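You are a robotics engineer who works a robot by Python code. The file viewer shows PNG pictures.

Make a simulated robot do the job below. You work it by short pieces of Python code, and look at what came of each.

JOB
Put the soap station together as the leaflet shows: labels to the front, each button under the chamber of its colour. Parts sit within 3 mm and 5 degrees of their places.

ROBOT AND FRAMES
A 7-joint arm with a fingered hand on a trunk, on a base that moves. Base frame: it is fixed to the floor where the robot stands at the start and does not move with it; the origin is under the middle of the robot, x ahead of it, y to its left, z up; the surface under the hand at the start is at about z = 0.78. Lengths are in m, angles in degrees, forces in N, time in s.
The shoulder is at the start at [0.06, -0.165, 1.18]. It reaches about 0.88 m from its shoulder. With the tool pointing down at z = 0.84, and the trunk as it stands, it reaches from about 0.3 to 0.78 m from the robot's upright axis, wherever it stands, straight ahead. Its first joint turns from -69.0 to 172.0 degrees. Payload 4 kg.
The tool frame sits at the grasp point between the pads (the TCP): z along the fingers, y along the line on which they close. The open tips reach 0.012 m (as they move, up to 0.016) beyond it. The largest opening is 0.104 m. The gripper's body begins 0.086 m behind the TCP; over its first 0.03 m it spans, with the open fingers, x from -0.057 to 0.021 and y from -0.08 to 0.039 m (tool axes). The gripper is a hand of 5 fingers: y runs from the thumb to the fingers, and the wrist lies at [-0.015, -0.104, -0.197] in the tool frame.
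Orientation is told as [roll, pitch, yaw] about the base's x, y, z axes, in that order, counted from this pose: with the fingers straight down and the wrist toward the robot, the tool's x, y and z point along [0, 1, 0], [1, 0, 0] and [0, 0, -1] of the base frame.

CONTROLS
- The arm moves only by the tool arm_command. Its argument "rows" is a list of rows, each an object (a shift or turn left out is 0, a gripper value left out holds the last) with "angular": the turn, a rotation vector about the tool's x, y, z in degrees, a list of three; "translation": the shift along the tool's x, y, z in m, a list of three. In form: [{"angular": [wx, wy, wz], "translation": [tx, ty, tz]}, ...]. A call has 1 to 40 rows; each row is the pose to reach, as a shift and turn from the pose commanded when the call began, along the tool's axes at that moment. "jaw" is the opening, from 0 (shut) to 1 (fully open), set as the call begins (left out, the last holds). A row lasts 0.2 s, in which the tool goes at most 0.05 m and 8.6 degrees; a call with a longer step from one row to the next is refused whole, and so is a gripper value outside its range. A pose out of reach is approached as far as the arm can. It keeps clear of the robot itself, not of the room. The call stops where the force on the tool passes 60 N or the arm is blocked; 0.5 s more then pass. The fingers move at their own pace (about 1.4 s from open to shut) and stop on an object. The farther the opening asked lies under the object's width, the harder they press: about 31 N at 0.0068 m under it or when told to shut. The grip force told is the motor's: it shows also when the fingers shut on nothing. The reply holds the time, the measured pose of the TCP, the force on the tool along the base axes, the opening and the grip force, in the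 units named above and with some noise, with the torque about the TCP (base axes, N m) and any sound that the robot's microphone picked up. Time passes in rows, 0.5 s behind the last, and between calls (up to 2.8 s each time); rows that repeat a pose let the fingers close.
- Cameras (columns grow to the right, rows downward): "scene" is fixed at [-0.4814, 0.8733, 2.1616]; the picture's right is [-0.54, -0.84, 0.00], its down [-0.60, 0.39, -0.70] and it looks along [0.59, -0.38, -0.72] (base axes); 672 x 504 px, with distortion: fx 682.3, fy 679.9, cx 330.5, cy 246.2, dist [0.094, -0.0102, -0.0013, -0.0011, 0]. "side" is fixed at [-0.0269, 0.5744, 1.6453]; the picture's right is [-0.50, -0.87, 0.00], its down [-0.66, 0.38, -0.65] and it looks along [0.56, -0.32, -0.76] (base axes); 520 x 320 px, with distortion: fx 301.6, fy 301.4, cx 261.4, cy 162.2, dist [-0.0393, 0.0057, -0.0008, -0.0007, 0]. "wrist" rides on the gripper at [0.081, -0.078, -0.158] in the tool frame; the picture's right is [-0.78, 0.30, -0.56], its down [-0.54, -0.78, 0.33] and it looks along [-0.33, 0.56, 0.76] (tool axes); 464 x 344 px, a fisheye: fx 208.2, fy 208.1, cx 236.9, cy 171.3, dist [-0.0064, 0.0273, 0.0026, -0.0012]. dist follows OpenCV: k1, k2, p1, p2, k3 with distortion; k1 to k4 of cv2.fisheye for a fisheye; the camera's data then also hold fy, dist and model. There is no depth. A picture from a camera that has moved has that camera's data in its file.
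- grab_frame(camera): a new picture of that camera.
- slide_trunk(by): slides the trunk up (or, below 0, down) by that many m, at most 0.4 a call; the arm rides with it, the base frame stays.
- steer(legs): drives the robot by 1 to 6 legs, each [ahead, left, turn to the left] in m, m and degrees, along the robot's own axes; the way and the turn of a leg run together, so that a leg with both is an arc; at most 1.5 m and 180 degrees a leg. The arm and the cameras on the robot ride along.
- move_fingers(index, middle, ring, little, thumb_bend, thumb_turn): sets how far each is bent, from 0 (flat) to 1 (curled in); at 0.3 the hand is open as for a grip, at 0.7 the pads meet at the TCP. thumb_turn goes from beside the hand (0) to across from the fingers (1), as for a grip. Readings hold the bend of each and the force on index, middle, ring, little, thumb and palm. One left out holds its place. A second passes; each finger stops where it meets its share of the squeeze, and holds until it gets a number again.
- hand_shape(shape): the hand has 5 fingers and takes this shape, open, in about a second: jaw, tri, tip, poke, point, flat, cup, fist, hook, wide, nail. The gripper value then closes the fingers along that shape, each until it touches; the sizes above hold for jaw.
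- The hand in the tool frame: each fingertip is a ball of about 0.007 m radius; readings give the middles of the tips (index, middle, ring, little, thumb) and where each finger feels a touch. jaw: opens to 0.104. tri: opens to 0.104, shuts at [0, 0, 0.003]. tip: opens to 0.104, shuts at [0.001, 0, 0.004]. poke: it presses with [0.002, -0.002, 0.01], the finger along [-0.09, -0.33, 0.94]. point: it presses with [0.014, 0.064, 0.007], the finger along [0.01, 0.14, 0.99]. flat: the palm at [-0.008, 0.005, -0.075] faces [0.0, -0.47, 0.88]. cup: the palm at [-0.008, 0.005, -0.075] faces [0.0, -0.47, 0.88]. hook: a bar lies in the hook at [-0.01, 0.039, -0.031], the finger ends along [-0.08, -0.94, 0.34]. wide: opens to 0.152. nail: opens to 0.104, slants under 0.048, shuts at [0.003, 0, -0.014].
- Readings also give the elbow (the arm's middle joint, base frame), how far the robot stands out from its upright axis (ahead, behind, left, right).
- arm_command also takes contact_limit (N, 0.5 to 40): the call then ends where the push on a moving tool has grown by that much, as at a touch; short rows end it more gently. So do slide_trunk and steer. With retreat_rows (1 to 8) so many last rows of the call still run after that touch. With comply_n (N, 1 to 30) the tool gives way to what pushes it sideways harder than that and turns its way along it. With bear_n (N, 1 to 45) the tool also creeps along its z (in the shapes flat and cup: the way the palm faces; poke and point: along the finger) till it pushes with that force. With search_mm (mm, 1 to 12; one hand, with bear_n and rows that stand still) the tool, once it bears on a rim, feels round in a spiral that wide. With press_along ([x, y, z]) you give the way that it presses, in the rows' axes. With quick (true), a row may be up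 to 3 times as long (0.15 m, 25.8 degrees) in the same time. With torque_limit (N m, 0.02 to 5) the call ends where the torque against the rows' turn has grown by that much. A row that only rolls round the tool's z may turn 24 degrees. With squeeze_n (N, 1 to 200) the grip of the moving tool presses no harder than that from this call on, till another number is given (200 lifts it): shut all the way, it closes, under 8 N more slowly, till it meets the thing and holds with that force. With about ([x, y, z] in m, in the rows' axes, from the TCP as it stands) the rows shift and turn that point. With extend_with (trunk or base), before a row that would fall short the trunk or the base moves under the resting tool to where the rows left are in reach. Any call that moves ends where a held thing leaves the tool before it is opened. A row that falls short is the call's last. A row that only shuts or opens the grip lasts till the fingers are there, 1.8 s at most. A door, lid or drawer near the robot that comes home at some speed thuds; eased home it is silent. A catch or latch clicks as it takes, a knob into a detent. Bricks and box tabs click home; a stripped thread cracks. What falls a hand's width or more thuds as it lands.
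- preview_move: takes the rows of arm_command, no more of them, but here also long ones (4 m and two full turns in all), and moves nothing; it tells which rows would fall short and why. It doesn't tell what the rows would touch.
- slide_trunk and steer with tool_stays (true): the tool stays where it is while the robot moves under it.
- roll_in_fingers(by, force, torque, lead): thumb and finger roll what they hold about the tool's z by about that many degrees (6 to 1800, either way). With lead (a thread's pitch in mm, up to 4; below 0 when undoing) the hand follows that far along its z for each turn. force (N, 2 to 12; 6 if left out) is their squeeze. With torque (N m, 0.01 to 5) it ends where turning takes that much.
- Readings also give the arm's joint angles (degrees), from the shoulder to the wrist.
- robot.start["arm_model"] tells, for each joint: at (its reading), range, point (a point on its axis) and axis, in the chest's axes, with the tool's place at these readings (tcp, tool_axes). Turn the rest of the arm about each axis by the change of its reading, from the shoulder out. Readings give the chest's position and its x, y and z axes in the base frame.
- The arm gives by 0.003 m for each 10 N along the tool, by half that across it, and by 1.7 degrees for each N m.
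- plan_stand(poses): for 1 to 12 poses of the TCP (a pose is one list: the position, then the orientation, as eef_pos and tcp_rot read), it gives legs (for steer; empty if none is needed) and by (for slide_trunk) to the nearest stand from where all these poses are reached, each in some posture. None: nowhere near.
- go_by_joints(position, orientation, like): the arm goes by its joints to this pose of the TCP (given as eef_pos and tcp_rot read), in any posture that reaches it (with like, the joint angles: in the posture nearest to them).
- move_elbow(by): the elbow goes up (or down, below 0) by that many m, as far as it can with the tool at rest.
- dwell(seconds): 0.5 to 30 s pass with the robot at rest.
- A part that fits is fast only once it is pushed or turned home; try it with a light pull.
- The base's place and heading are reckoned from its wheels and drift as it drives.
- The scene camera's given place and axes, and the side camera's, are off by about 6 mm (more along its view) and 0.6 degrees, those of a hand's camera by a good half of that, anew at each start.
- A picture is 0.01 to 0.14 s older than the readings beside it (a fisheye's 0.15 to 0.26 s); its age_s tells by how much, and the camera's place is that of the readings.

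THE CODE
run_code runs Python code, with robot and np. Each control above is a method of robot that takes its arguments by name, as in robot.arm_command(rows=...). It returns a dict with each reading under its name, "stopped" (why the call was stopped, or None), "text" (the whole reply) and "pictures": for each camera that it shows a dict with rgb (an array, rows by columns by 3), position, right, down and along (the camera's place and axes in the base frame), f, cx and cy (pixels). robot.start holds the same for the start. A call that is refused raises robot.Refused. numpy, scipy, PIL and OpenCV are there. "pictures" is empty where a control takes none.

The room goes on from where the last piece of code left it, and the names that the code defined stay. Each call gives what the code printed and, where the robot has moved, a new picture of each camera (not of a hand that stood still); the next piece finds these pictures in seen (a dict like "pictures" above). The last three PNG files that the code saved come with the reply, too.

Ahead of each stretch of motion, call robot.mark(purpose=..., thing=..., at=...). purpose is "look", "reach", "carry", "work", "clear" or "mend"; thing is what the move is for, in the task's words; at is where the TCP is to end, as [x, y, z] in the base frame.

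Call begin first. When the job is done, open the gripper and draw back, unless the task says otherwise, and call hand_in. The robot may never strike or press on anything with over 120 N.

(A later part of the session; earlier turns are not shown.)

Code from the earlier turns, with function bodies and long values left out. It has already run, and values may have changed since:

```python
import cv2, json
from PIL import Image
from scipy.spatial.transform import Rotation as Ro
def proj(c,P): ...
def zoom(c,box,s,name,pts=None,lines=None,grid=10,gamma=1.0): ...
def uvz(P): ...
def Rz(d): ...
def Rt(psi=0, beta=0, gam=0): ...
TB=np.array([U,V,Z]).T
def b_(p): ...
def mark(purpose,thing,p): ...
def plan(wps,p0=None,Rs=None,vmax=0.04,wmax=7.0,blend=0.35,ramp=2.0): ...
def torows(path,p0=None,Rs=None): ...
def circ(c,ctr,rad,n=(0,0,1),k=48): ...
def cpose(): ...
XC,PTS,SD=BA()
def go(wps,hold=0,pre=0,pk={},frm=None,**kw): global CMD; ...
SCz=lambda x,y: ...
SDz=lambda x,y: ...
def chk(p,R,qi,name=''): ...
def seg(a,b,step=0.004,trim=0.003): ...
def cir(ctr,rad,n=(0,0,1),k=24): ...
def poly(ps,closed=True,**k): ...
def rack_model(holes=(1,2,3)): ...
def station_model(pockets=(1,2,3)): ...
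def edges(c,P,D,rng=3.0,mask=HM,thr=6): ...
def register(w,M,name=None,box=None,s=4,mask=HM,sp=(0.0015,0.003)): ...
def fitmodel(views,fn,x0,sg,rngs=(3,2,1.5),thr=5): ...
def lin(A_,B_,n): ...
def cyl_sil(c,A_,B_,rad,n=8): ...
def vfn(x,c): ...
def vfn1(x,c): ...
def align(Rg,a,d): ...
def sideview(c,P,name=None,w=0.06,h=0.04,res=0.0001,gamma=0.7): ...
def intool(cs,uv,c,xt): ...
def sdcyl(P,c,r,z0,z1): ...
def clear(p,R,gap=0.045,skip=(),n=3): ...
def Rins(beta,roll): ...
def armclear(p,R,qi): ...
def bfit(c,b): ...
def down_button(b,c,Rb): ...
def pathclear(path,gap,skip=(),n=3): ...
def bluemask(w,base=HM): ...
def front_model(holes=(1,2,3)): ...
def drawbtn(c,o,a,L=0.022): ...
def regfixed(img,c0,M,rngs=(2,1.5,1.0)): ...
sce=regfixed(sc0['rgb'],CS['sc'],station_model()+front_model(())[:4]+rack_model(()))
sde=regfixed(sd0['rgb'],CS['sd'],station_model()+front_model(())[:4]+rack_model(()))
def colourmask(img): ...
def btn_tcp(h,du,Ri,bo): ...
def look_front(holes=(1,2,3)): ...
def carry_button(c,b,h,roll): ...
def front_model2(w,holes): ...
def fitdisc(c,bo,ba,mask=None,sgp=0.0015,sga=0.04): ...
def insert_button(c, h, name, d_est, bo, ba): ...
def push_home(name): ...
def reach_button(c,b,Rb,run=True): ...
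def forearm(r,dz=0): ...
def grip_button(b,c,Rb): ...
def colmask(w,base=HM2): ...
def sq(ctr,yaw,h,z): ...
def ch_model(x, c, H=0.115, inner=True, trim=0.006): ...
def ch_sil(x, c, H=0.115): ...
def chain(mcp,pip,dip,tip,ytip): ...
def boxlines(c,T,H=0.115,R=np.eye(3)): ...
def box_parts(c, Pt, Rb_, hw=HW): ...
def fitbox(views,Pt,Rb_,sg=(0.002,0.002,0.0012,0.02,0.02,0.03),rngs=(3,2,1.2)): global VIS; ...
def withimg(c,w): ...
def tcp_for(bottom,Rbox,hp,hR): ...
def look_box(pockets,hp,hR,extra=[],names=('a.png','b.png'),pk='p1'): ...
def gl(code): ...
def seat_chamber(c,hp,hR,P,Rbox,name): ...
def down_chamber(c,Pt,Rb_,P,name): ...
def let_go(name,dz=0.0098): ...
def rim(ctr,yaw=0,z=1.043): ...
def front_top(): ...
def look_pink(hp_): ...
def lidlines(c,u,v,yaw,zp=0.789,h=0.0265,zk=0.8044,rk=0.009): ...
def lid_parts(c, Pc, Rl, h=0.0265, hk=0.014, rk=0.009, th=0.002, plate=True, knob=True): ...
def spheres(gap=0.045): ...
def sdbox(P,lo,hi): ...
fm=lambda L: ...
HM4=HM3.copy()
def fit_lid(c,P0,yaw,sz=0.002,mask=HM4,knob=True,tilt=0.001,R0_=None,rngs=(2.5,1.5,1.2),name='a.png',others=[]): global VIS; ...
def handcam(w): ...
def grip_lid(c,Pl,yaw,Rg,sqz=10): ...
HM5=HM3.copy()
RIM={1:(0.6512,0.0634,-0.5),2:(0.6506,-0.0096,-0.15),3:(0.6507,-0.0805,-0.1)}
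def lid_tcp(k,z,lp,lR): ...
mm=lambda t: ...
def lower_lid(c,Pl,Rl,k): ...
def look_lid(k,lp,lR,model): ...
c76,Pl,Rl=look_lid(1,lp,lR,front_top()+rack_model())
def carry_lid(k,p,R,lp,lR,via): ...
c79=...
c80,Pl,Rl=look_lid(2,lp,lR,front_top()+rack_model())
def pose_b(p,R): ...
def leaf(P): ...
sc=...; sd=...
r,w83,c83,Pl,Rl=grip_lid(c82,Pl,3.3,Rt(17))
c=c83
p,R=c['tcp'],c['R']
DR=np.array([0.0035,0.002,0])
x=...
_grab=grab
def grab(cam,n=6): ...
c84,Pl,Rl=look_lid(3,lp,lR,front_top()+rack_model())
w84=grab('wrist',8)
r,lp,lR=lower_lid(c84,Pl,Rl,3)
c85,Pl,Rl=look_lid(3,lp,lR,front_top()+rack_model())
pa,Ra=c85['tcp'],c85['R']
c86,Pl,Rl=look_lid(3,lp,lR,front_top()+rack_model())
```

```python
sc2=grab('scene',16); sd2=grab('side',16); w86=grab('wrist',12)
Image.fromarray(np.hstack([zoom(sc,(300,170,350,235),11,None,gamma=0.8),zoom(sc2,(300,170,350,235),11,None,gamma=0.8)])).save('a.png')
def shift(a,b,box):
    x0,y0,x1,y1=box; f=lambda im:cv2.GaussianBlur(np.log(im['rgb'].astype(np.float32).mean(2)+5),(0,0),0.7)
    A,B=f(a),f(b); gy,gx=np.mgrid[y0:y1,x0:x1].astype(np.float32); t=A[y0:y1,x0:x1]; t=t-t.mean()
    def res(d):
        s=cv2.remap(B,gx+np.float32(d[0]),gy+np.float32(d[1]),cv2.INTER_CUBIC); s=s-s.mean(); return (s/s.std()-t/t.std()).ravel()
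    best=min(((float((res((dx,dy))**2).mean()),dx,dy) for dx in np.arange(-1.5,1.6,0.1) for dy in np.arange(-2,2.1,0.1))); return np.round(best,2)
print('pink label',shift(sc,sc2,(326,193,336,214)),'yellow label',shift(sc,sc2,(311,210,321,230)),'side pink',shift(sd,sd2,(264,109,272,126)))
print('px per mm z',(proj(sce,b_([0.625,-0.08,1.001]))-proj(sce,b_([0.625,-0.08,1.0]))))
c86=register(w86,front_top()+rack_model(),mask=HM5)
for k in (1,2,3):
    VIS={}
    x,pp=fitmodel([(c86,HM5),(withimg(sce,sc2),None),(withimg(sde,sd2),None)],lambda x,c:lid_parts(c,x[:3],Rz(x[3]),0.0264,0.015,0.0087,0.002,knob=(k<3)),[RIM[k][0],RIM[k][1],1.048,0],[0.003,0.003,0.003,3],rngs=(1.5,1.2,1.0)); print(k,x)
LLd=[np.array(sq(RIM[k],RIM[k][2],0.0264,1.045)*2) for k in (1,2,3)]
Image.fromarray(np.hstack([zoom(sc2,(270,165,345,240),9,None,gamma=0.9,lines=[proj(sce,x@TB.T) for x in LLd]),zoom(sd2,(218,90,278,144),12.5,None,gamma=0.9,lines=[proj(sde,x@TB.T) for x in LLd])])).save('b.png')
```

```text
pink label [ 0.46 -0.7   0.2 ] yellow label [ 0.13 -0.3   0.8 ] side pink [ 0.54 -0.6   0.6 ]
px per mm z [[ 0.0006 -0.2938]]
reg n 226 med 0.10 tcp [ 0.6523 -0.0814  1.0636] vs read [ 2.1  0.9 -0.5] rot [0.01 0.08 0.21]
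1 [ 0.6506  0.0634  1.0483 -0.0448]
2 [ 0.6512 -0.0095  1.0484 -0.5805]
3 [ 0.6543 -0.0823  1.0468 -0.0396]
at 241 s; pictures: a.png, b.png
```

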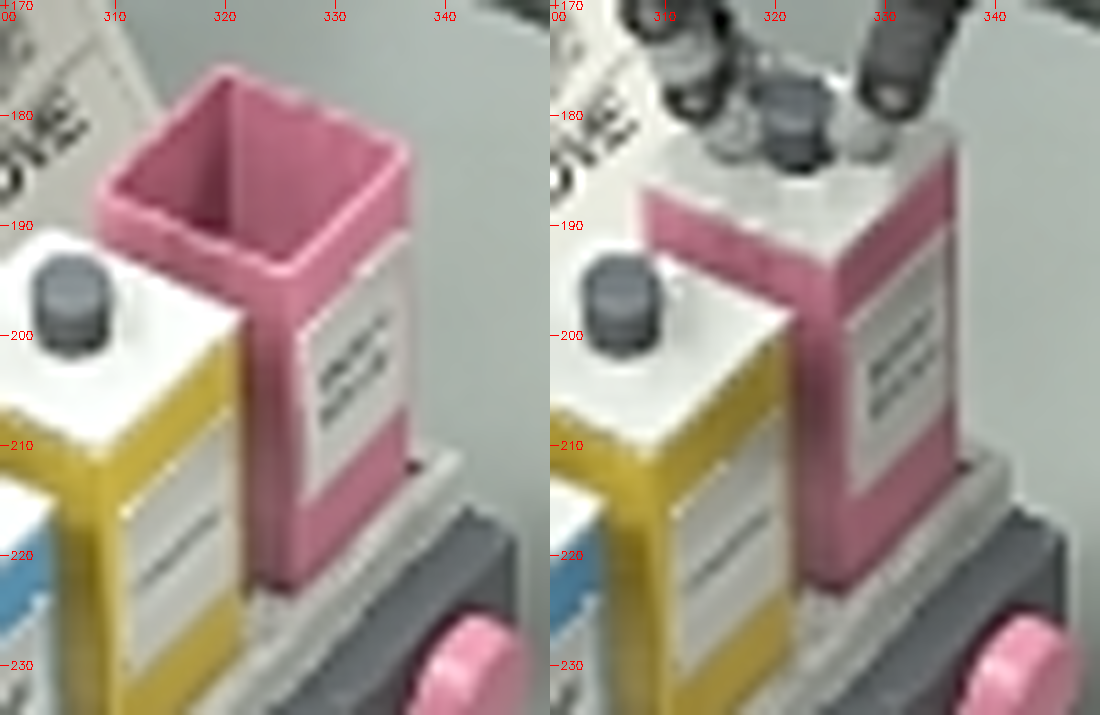

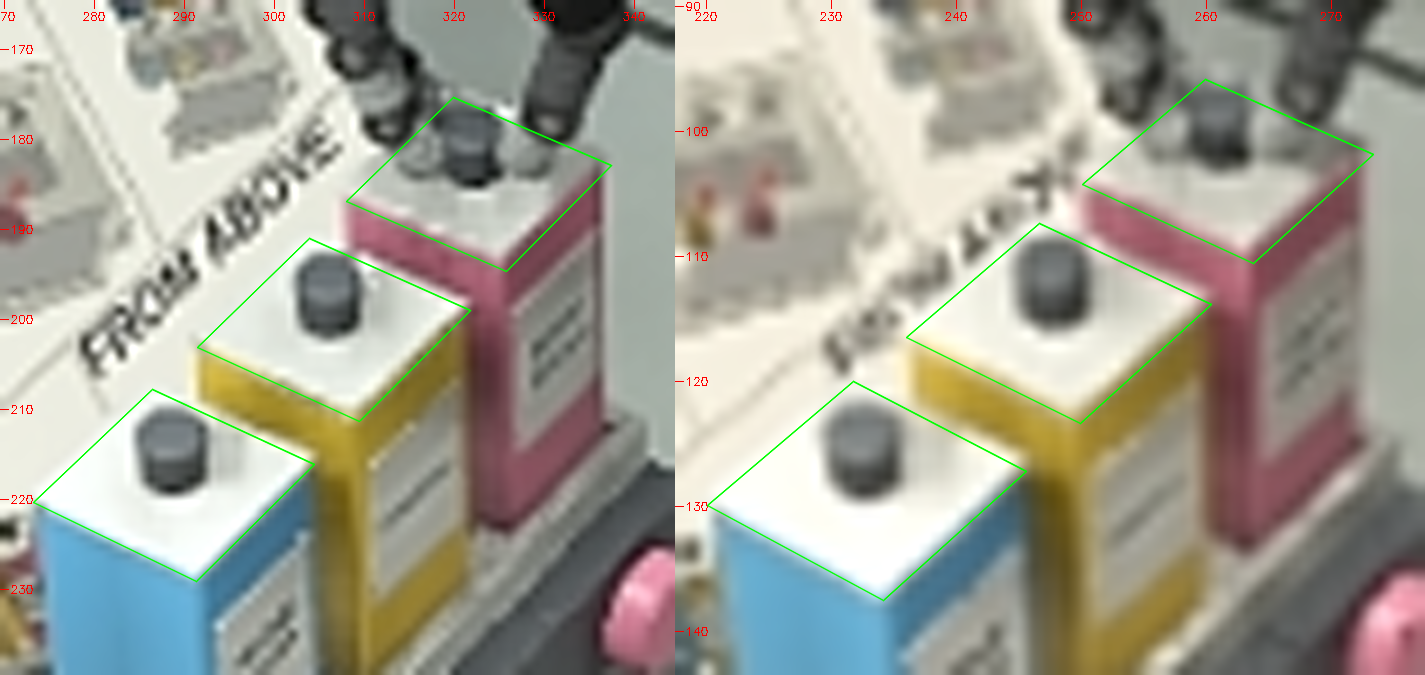

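```python
pa,Ra=c86['tcp'],c86['R']
pb=pa+[-0.002,0.0008,-0.001]
mark('work','lid',pb)
r=go([(pb,Ra,0.003)],frm=(pa,Ra),pk=dict(ramp=0.5))
c87,Pl,Rl=look_lid(3,np.array([-0.001,0.0008,0.0149]),lR,front_top()+rack_model())
pend=np.array([0.55,-0.17,1.14])
WP=[(pb+[0,0,0.016],Ra,0.012),(pb+[-0.004,-0.004,0.045],Ra,0.03),(pend,Rt(15))]
path=plan(WP,pb,Ra); print(len(path),pathclear(path[3:],0.07,skip=('table',)))
txt=robot.preview_move(rows=torows(path,pb,Ra))['text'].split('\n')[0]; print(txt)
```

```text
t 241.6 uvz [ 0.6515 -0.0801  1.0631] rot [0.2, -0.3, 39.4] F [1.1 0.8 3.2] T [0.0, -0.02, 0.02] gap 0.0131 grip 10.0 stop None
  q [66.8, 40.9, -48.9, 124.4, 56.2, -99.0, 50.7] ff [3.8, 6.8, 0.0, 0.1, 8.6, 0.0] bend [0.67, 0.67, 1.0, 1.0, 0.64, 1.0]
   touch: [[0.0048, 0.0071, 0.004], [-0.0079, 0.0083, 0.0029], -, -, [-0.0007, -0.0091, 0.0023]] | joints allow a turn about the tool's z of: [140.0, -210.0]
   cam pose [ 0.6524 -0.0793  1.0634] err mm [2.2 1.3 0.8] rot err [ 0.03 -0.01  0.21]
reg n 228 med 0.10 tcp [ 0.6505 -0.0814  1.063 ] vs read [ 1.5 -0.2 -0.4] rot [-0.09  0.1   0.18]
lid [ 0.6513 -0.0819  1.0481] rot [ 0.27 -0.28 -0.74] n 24
in hand [-0.0007  0.0006  0.0149] off [ 0.0003 -0.001 ]
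8 [(56.9, 'mtip', 'chambers', 0), (66.4, 'itip', 'chambers', 1), (80.1, 'itip', 'chambers', 2)]
every row is in reach
at 242 s; pictures: scene, wrist, side, a.png, b.png
```

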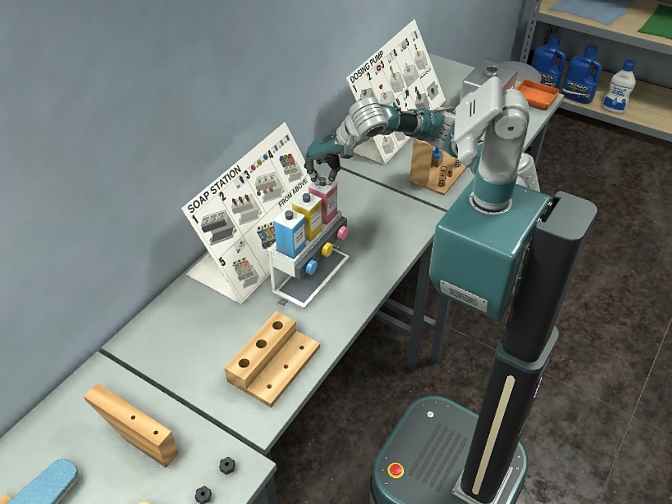

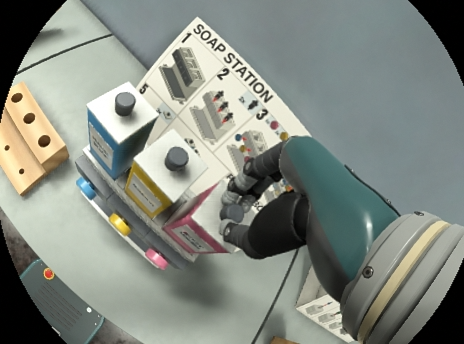

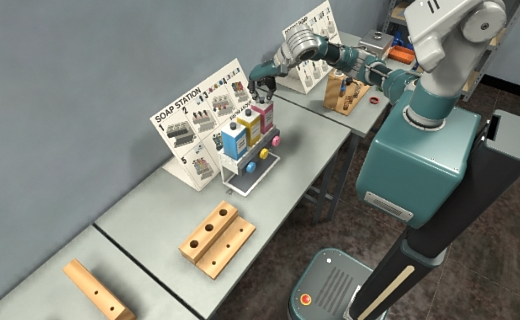

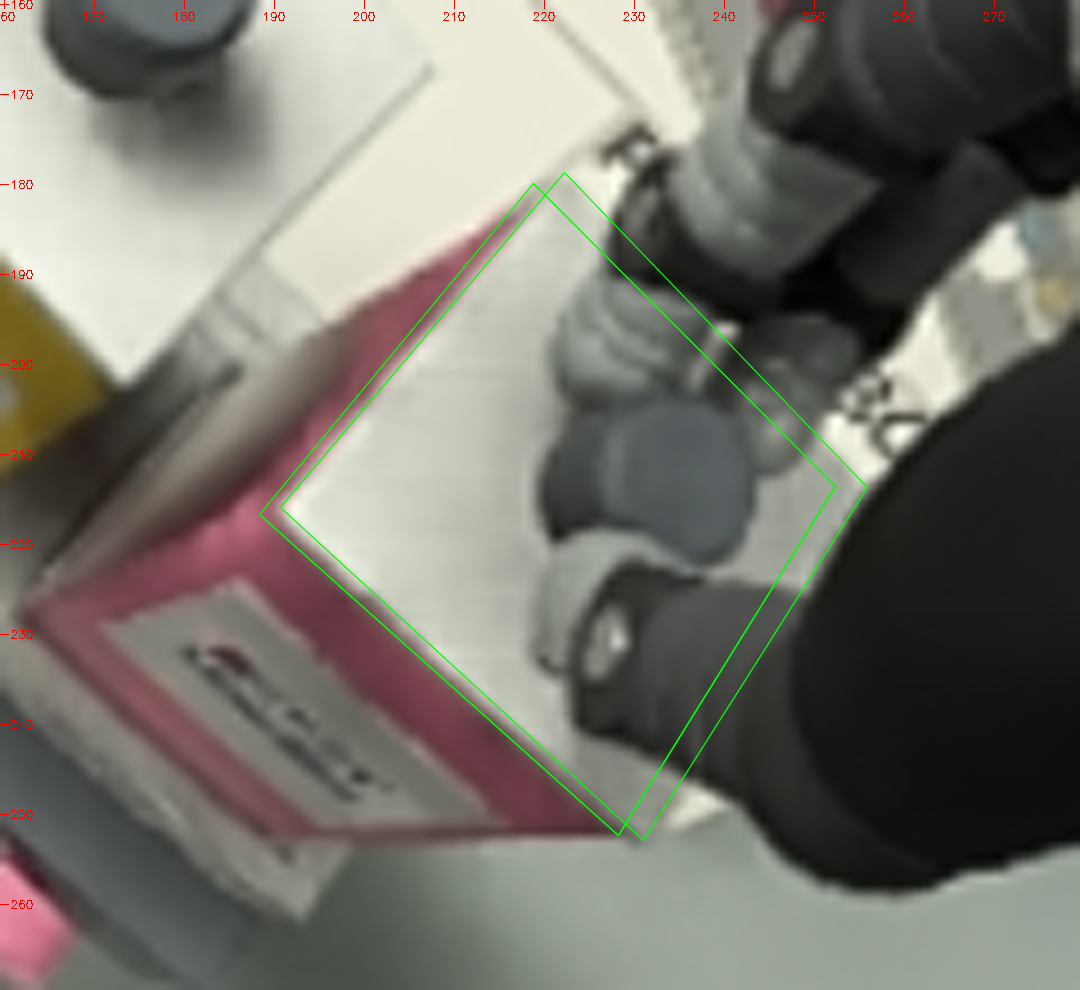

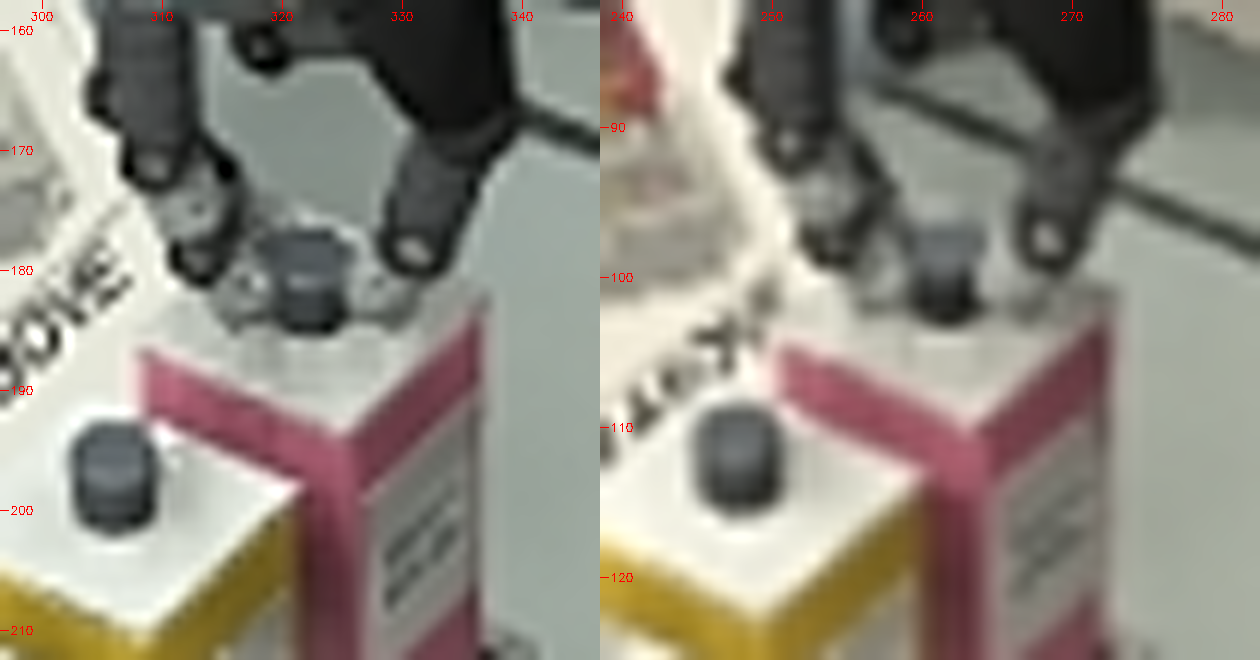

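```python
mark('clear','lid',pend)
r=go(WP,frm=(pb,Ra),pre=2,jaw=0.7)
w88=grab('wrist',12); sc=grab('scene',16); sd=grab('side',16)
c88=register(w88,front_top()+rack_model(),mask=HM4)
PP=[]
for k in (1,2,3):
    VIS={}
    x,pp=fitmodel([(c88,HM4),(withimg(sce,sc),None),(withimg(sde,sd),None)],lambda x,c:lid_parts(c,x[:3],Ro.from_euler('xyz',x[3:6],degrees=True).as_matrix(),0.0264,0.015,0.0087,0.002),[RIM[k][0],RIM[k][1],1.048,0,0,0],[0.003,0.003,0.003,2,2,3],rngs=(1.8,1.2,1.0)); print(k,x,'vs pocket mm',((x[:2]-PTS['p%d'%k][:2])*1000).round(1)); PP.append(pp[0])
zoom(w88,(40,30,280,230),5,'a.png',gamma=0.9)
Image.fromarray(np.hstack([zoom(sc,(265,165,360,315),6,None,gamma=0.9),zoom(sd,(212,90,292,190),9,None,gamma=0.9)])).save('b.png')
s0=robot.start['pictures']['scene']['rgb']
Image.fromarray(np.vstack([cv2.resize(s0[10:504,60:600],None,fx=1.3,fy=1.3)[:560],cv2.resize(sc['rgb'][10:504,60:600],None,fx=1.3,fy=1.3)[:560]])).save('c.png')
```

```text
t 245.2 uvz [ 0.5525 -0.1709  1.138 ] rot [0.1, 0.0, 39.3] F [-0.1 -0.5  0.7] T [0.01, 0.01, 0.02] gap 0.0748 grip 0.1 stop None
  q [78.3, 63.2, -39.7, 136.8, 84.3, -100.2, 52.2] ff [0.0, 0.0, 0.1, 0.0, 0.1, 0.1] bend [0.42, 0.42, 0.95, 0.96, 0.41, 0.99]
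   joints allow a turn about the tool's z of: [140.0, -220.0]
   cam pose [ 0.5523 -0.1687  1.138 ] err mm [ 2.3  1.3 -2. ] rot err [0.14 0.11 0.02]
reg n 313 med 0.10 tcp [ 0.553  -0.1697  1.1387] vs read [4.1 1.1 0.8] rot [0.08 0.22 0.31]
1 [ 0.6511  0.0637  1.0485 -0.7186  0.0176 -0.4601] vs pocket mm [-0.   0.6]
2 [ 0.6518 -0.0093  1.0483  0.4781  1.3857 -0.6313] vs pocket mm [ 1.  -0.7]
3 [ 0.6524 -0.0817  1.0482  0.719   1.6174  0.1601] vs pocket mm [ 1.6 -1.1]
at 245 s; pictures: scene, wrist, side, a.png, b.png, c.png
```

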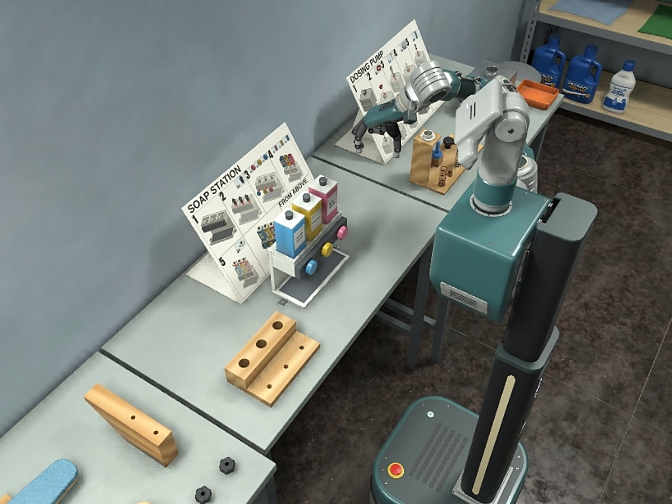

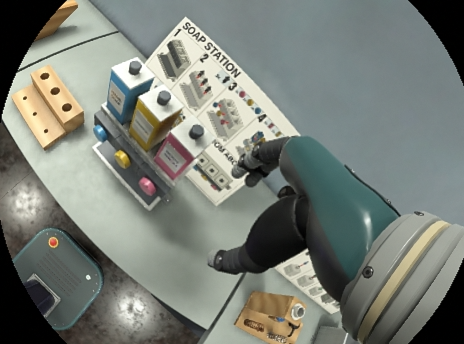

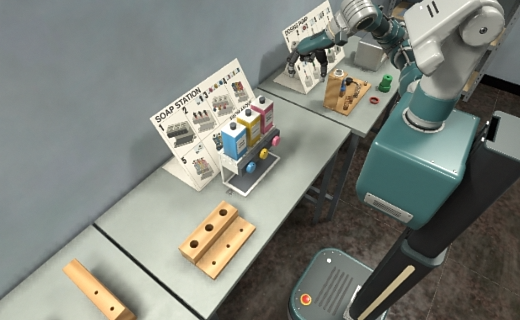

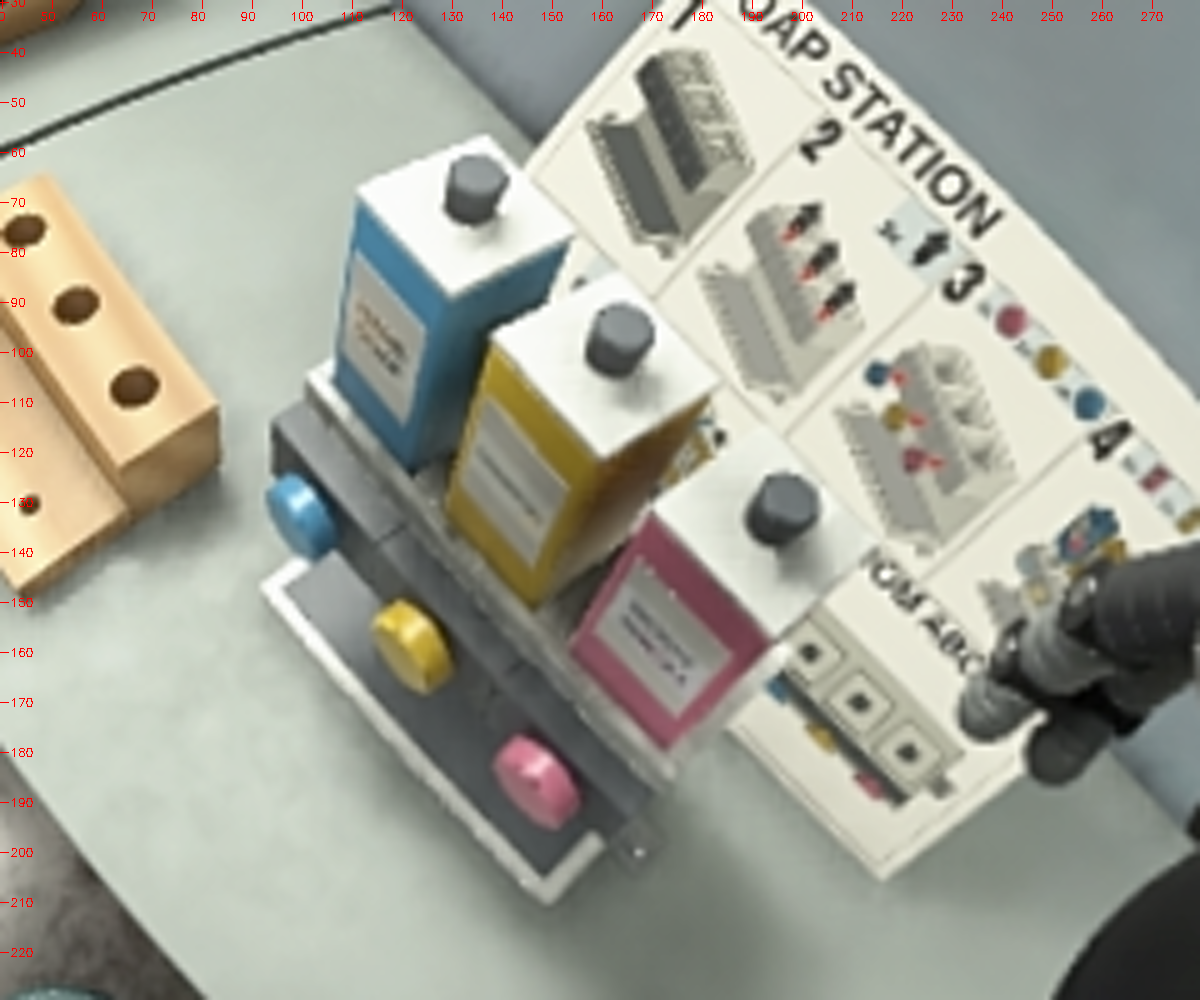

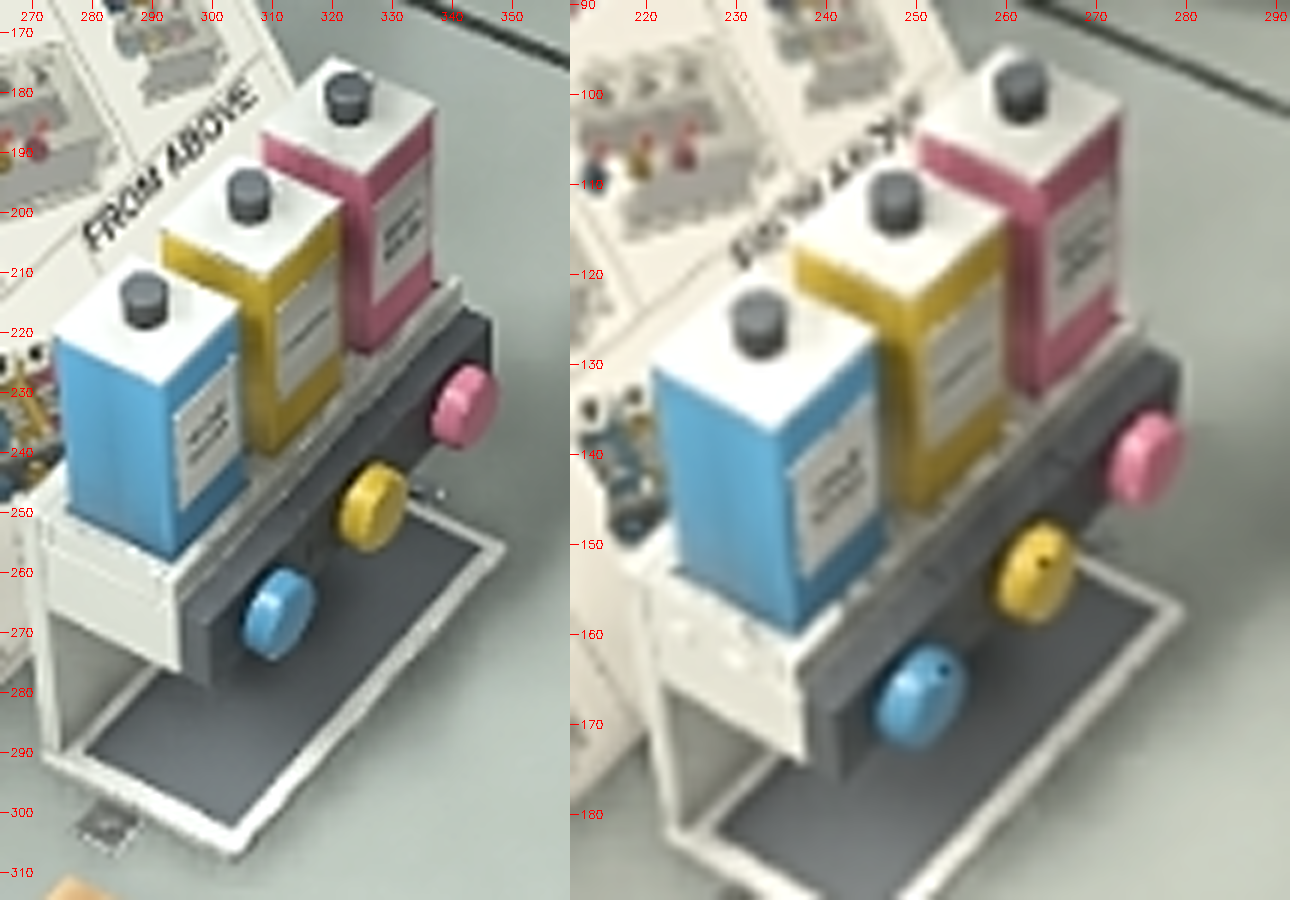

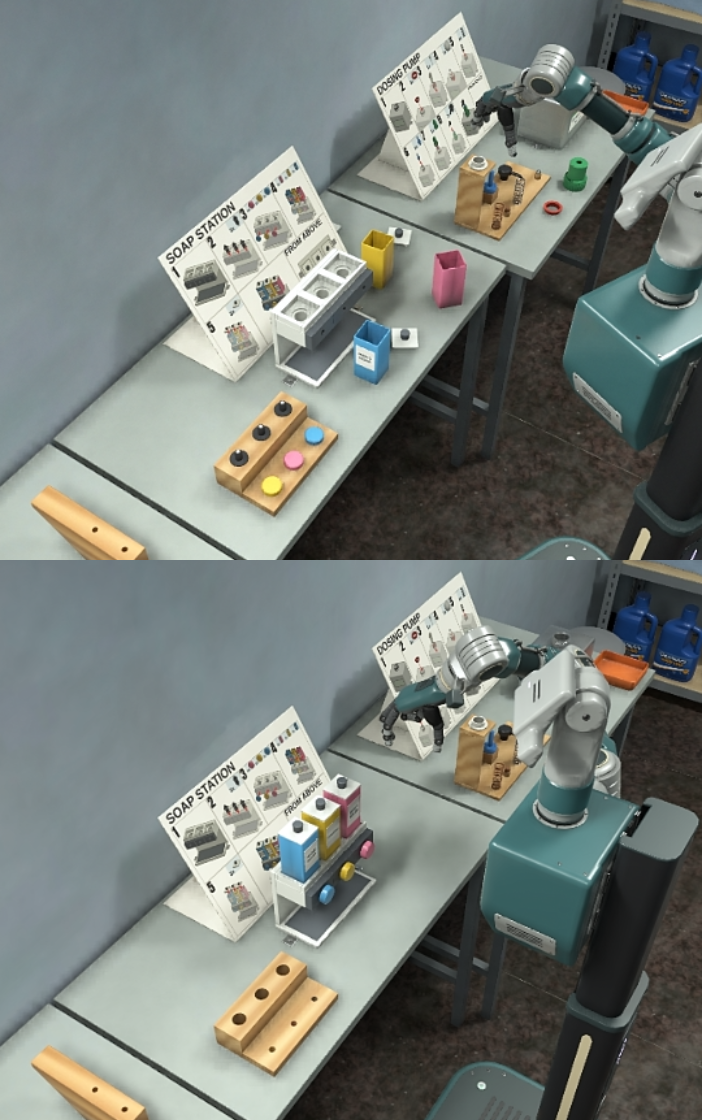

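```python
DR=np.array([0.0065,0.003,0]); w89=grab('wrist',16)
c89=register(w89,front_top()+rack_model()+[seg(PTS['tFL'],PTS['tFR'])],mask=HM4)
vw=[(c89,HM4),(withimg(sce,sc),None),(withimg(sde,sd),None)]
for k in (1,2,3):
    VIS={}
    def f(x,c):
        M=lid_parts(c,x[:3],Rz(x[3]),0.0264,0.015,0.0087,0.003); fc=VIS[id(c)][0]
        return [m for m,v_ in zip(M[:4],fc) if v_]+M[4:]
    x,pp=fitmodel(vw,f,[RIM[k][0],RIM[k][1],1.048,0],[0.003,0.003,0.003,3],rngs=(1.8,1.2,1.0)); print('lid',k,x,'vs pocket mm',((x[:2]-PTS['p%d'%k][:2])*1000).round(1))
print({k:PTS[k] for k in PTS if k.startswith('bh')})
ls=[];ls2=[]
for k in (1,2,3):
    b=PTS['bh%d'%k]
    def fb(x,c):
        t=np.linspace(-2.7,0.3,16) if c['model']=='fisheye' else np.linspace(-2.6,-0.2,16)
        P,D=cir((x[0],x[1],x[2]),0.016,(1,0,0),32); cp=uvz(c['position']); d=cp-x[:3]; keep=((P-x[:3])@d)<0.3*0.016*np.hypot(d[1],d[2])
        key=('b',k,id(c)); keep=VIS.setdefault(key,keep); return [(P[keep],D[keep])]
    VIS={}
    x,pp=fitmodel(vw,fb,[0.585,b[1],b[2]],[0.003,0.001,0.001],rngs=(2,1.2,1.0)); print('button',k,x,'off hole mm',((x[1:]-b[1:])*1000).round(1))
    ls.append(circ(c89,x,0.016,(1,0,0))); ls2.append(circ(sce,x,0.016,(1,0,0)))
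Image.fromarray(np.hstack([zoom(w89,(85,110,175,210),7,None,lines=ls),zoom(sc,(290,215,360,285),10,None,lines=ls2)])).save('a.png')
```

```text
reg n 324 med 0.18 tcp [ 0.5477 -0.1697  1.1355] vs read [ 1.9  2.  -2.5] rot [0.03 0.37 0.89]
lid 1 [0.6519 0.0629 1.0479 0.1908] vs pocket mm [ 0.8 -0.1]
lid 2 [ 0.6526 -0.0103  1.0479 -0.0206] vs pocket mm [ 1.8 -1.6]
lid 3 [ 0.653  -0.0828  1.0478 -0.4708] vs pocket mm [ 2.3 -2.2]
{'bh1': array([0.6008, 0.0632, 0.9094]), 'bh2': array([ 0.6008, -0.0085,  0.9094]), 'bh3': array([ 0.6008, -0.0804,  0.9094])}
button 1 [0.5836 0.064  0.9101] off hole mm [0.8 0.7]
button 2 [ 0.5849 -0.0078  0.9103] off hole mm [0.7 0.9]
button 3 [ 0.5847 -0.0793  0.9106] off hole mm [1.1 1.2]
at 245 s; pictures: a.png
```

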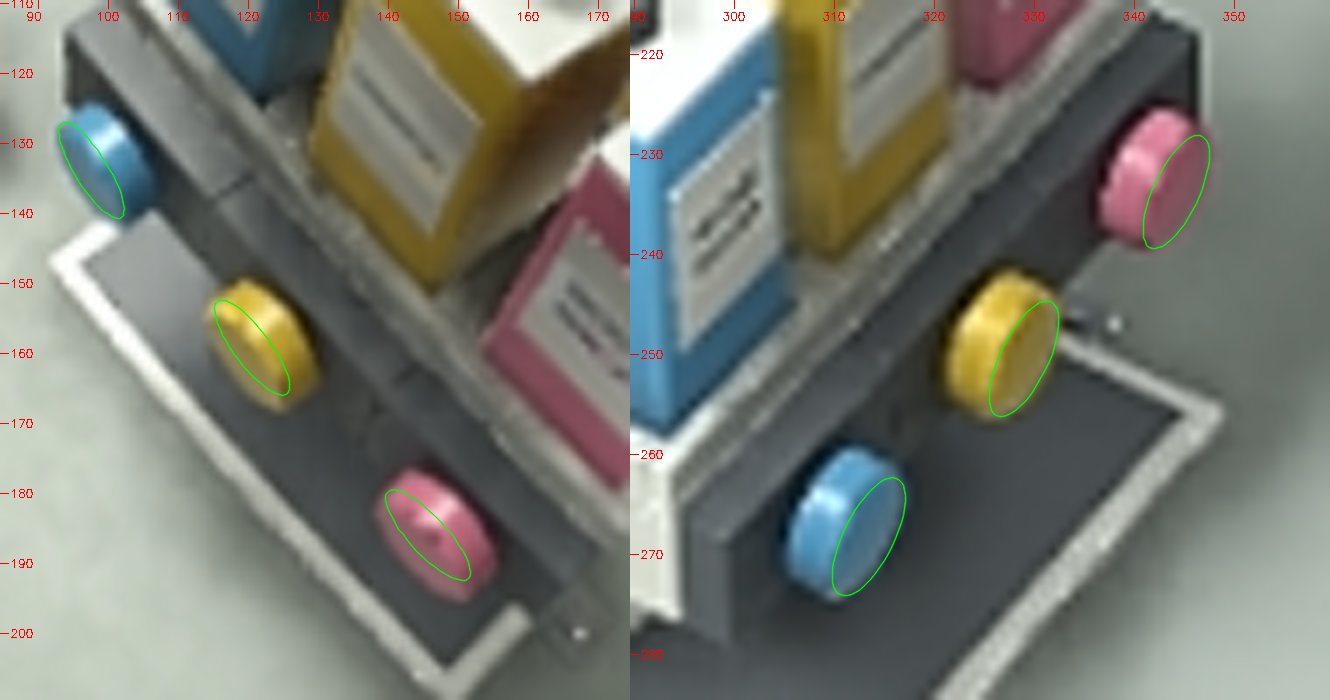

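```python
sc=grab('scene',24); sd=grab('side',24)
def lidfit(vw,k,zs=0.0003):
    global VIS; VIS={}
    def f(x,c):
        M=lid_parts(c,x[:3],Rz(x[3]),0.0264,0.015,0.0087,0.003); fc=VIS[id(c)][0]
        return [m for m,v_ in zip(M[:4],fc) if v_]+M[4:]
    x,pp=fitmodel(vw,f,[PTS['p%d'%k][0],PTS['p%d'%k][1],1.0482,0],[0.004,0.004,zs,3],rngs=(1.8,1.2,1.0)); return ((x[:2]-PTS['p%d'%k][:2])*1000).round(1),round(x[2],4),round(x[3],1)
for name,vw in [('scene',[(withimg(sce,sc),None)]),('side',[(withimg(sde,sd),None)]),('c88',[(c88,HM4)]),('c87',[(c87,HM5)]),('c84',[(c84,HM5)])]:
    print(name,[lidfit(vw,k) for k in ((1,2,3) if name in('scene','side','c88') else (1,2))])
LLd=[np.array(sq(PTS['p%d'%k],-0.1,0.0264,1.0452)*2) for k in (1,2,3)]
kn=[(PTS['p%d'%k][0],PTS['p%d'%k][1],1.0632) for k in (1,2,3)]
zoom(sc,(270,168,345,235),14,'a.png',lines=[proj(sce,x@TB.T) for x in LLd]+[circ(sce,k,0.0087) for k in kn])
zoom(w88,(100,50,220,185),8,'b.png',lines=[proj(c88,x@TB.T) for x in LLd]+[circ(c88,k,0.0087) for k in kn]+[proj(c88,np.array(sq(PTS['p%d'%k],-0.1,0.028,0.9456)[1:4])@TB.T) for k in (1,2,3)])
```

```text
scene [(array([0.6, 0. ]), np.float64(1.0482), np.float64(0.5)), (array([ 1.8, -1.6]), np.float64(1.0482), np.float64(0.3)), (array([ 2.4, -1.8]), np.float64(1.0482), np.float64(-0.5))]
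side [(array([0.7, 0. ]), np.float64(1.0482), np.float64(-0.2)), (array([ 1.7, -1.1]), np.float64(1.0482), np.float64(-0.1)), (array([ 2.4, -2. ]), np.float64(1.0482), np.float64(0.3))]
c88 [(array([0.6, 1.2]), np.float64(1.0482), np.float64(0.1)), (array([ 1.9, -0.5]), np.float64(1.0481), np.float64(-0.9)), (array([ 2.4, -1.5]), np.float64(1.0482), np.float64(-0.5))]
c87 [(array([-0.5,  0.4]), np.float64(1.0482), np.float64(0.2)), (array([ 0.5, -1.3]), np.float64(1.0482), np.float64(-1.8))]
c84 [(array([-0.5,  0.7]), np.float64(1.0482), np.float64(0.1)), (array([ 0.3, -0.7]), np.float64(1.0483), np.float64(-1.4))]
at 245 s; pictures: a.png, b.png
```

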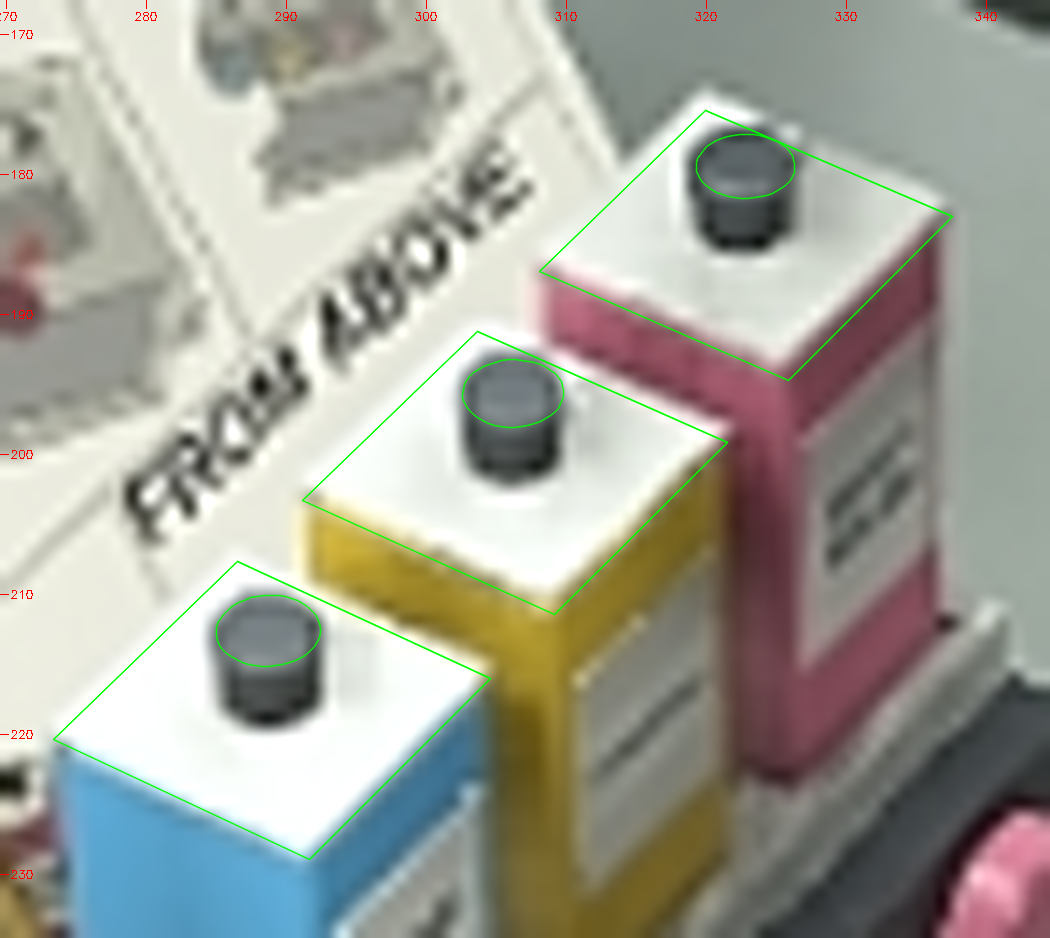

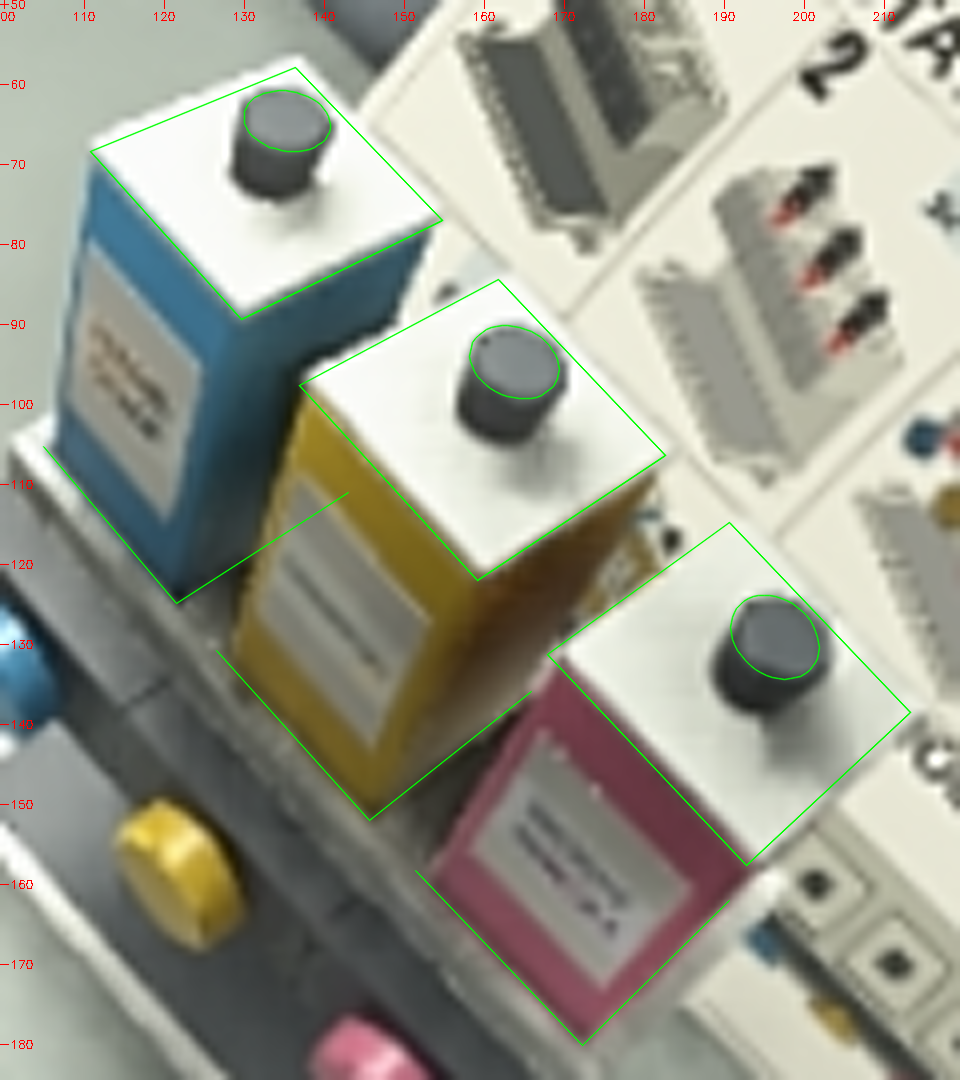

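Request:
hand_in()

```text
Handed in.
```

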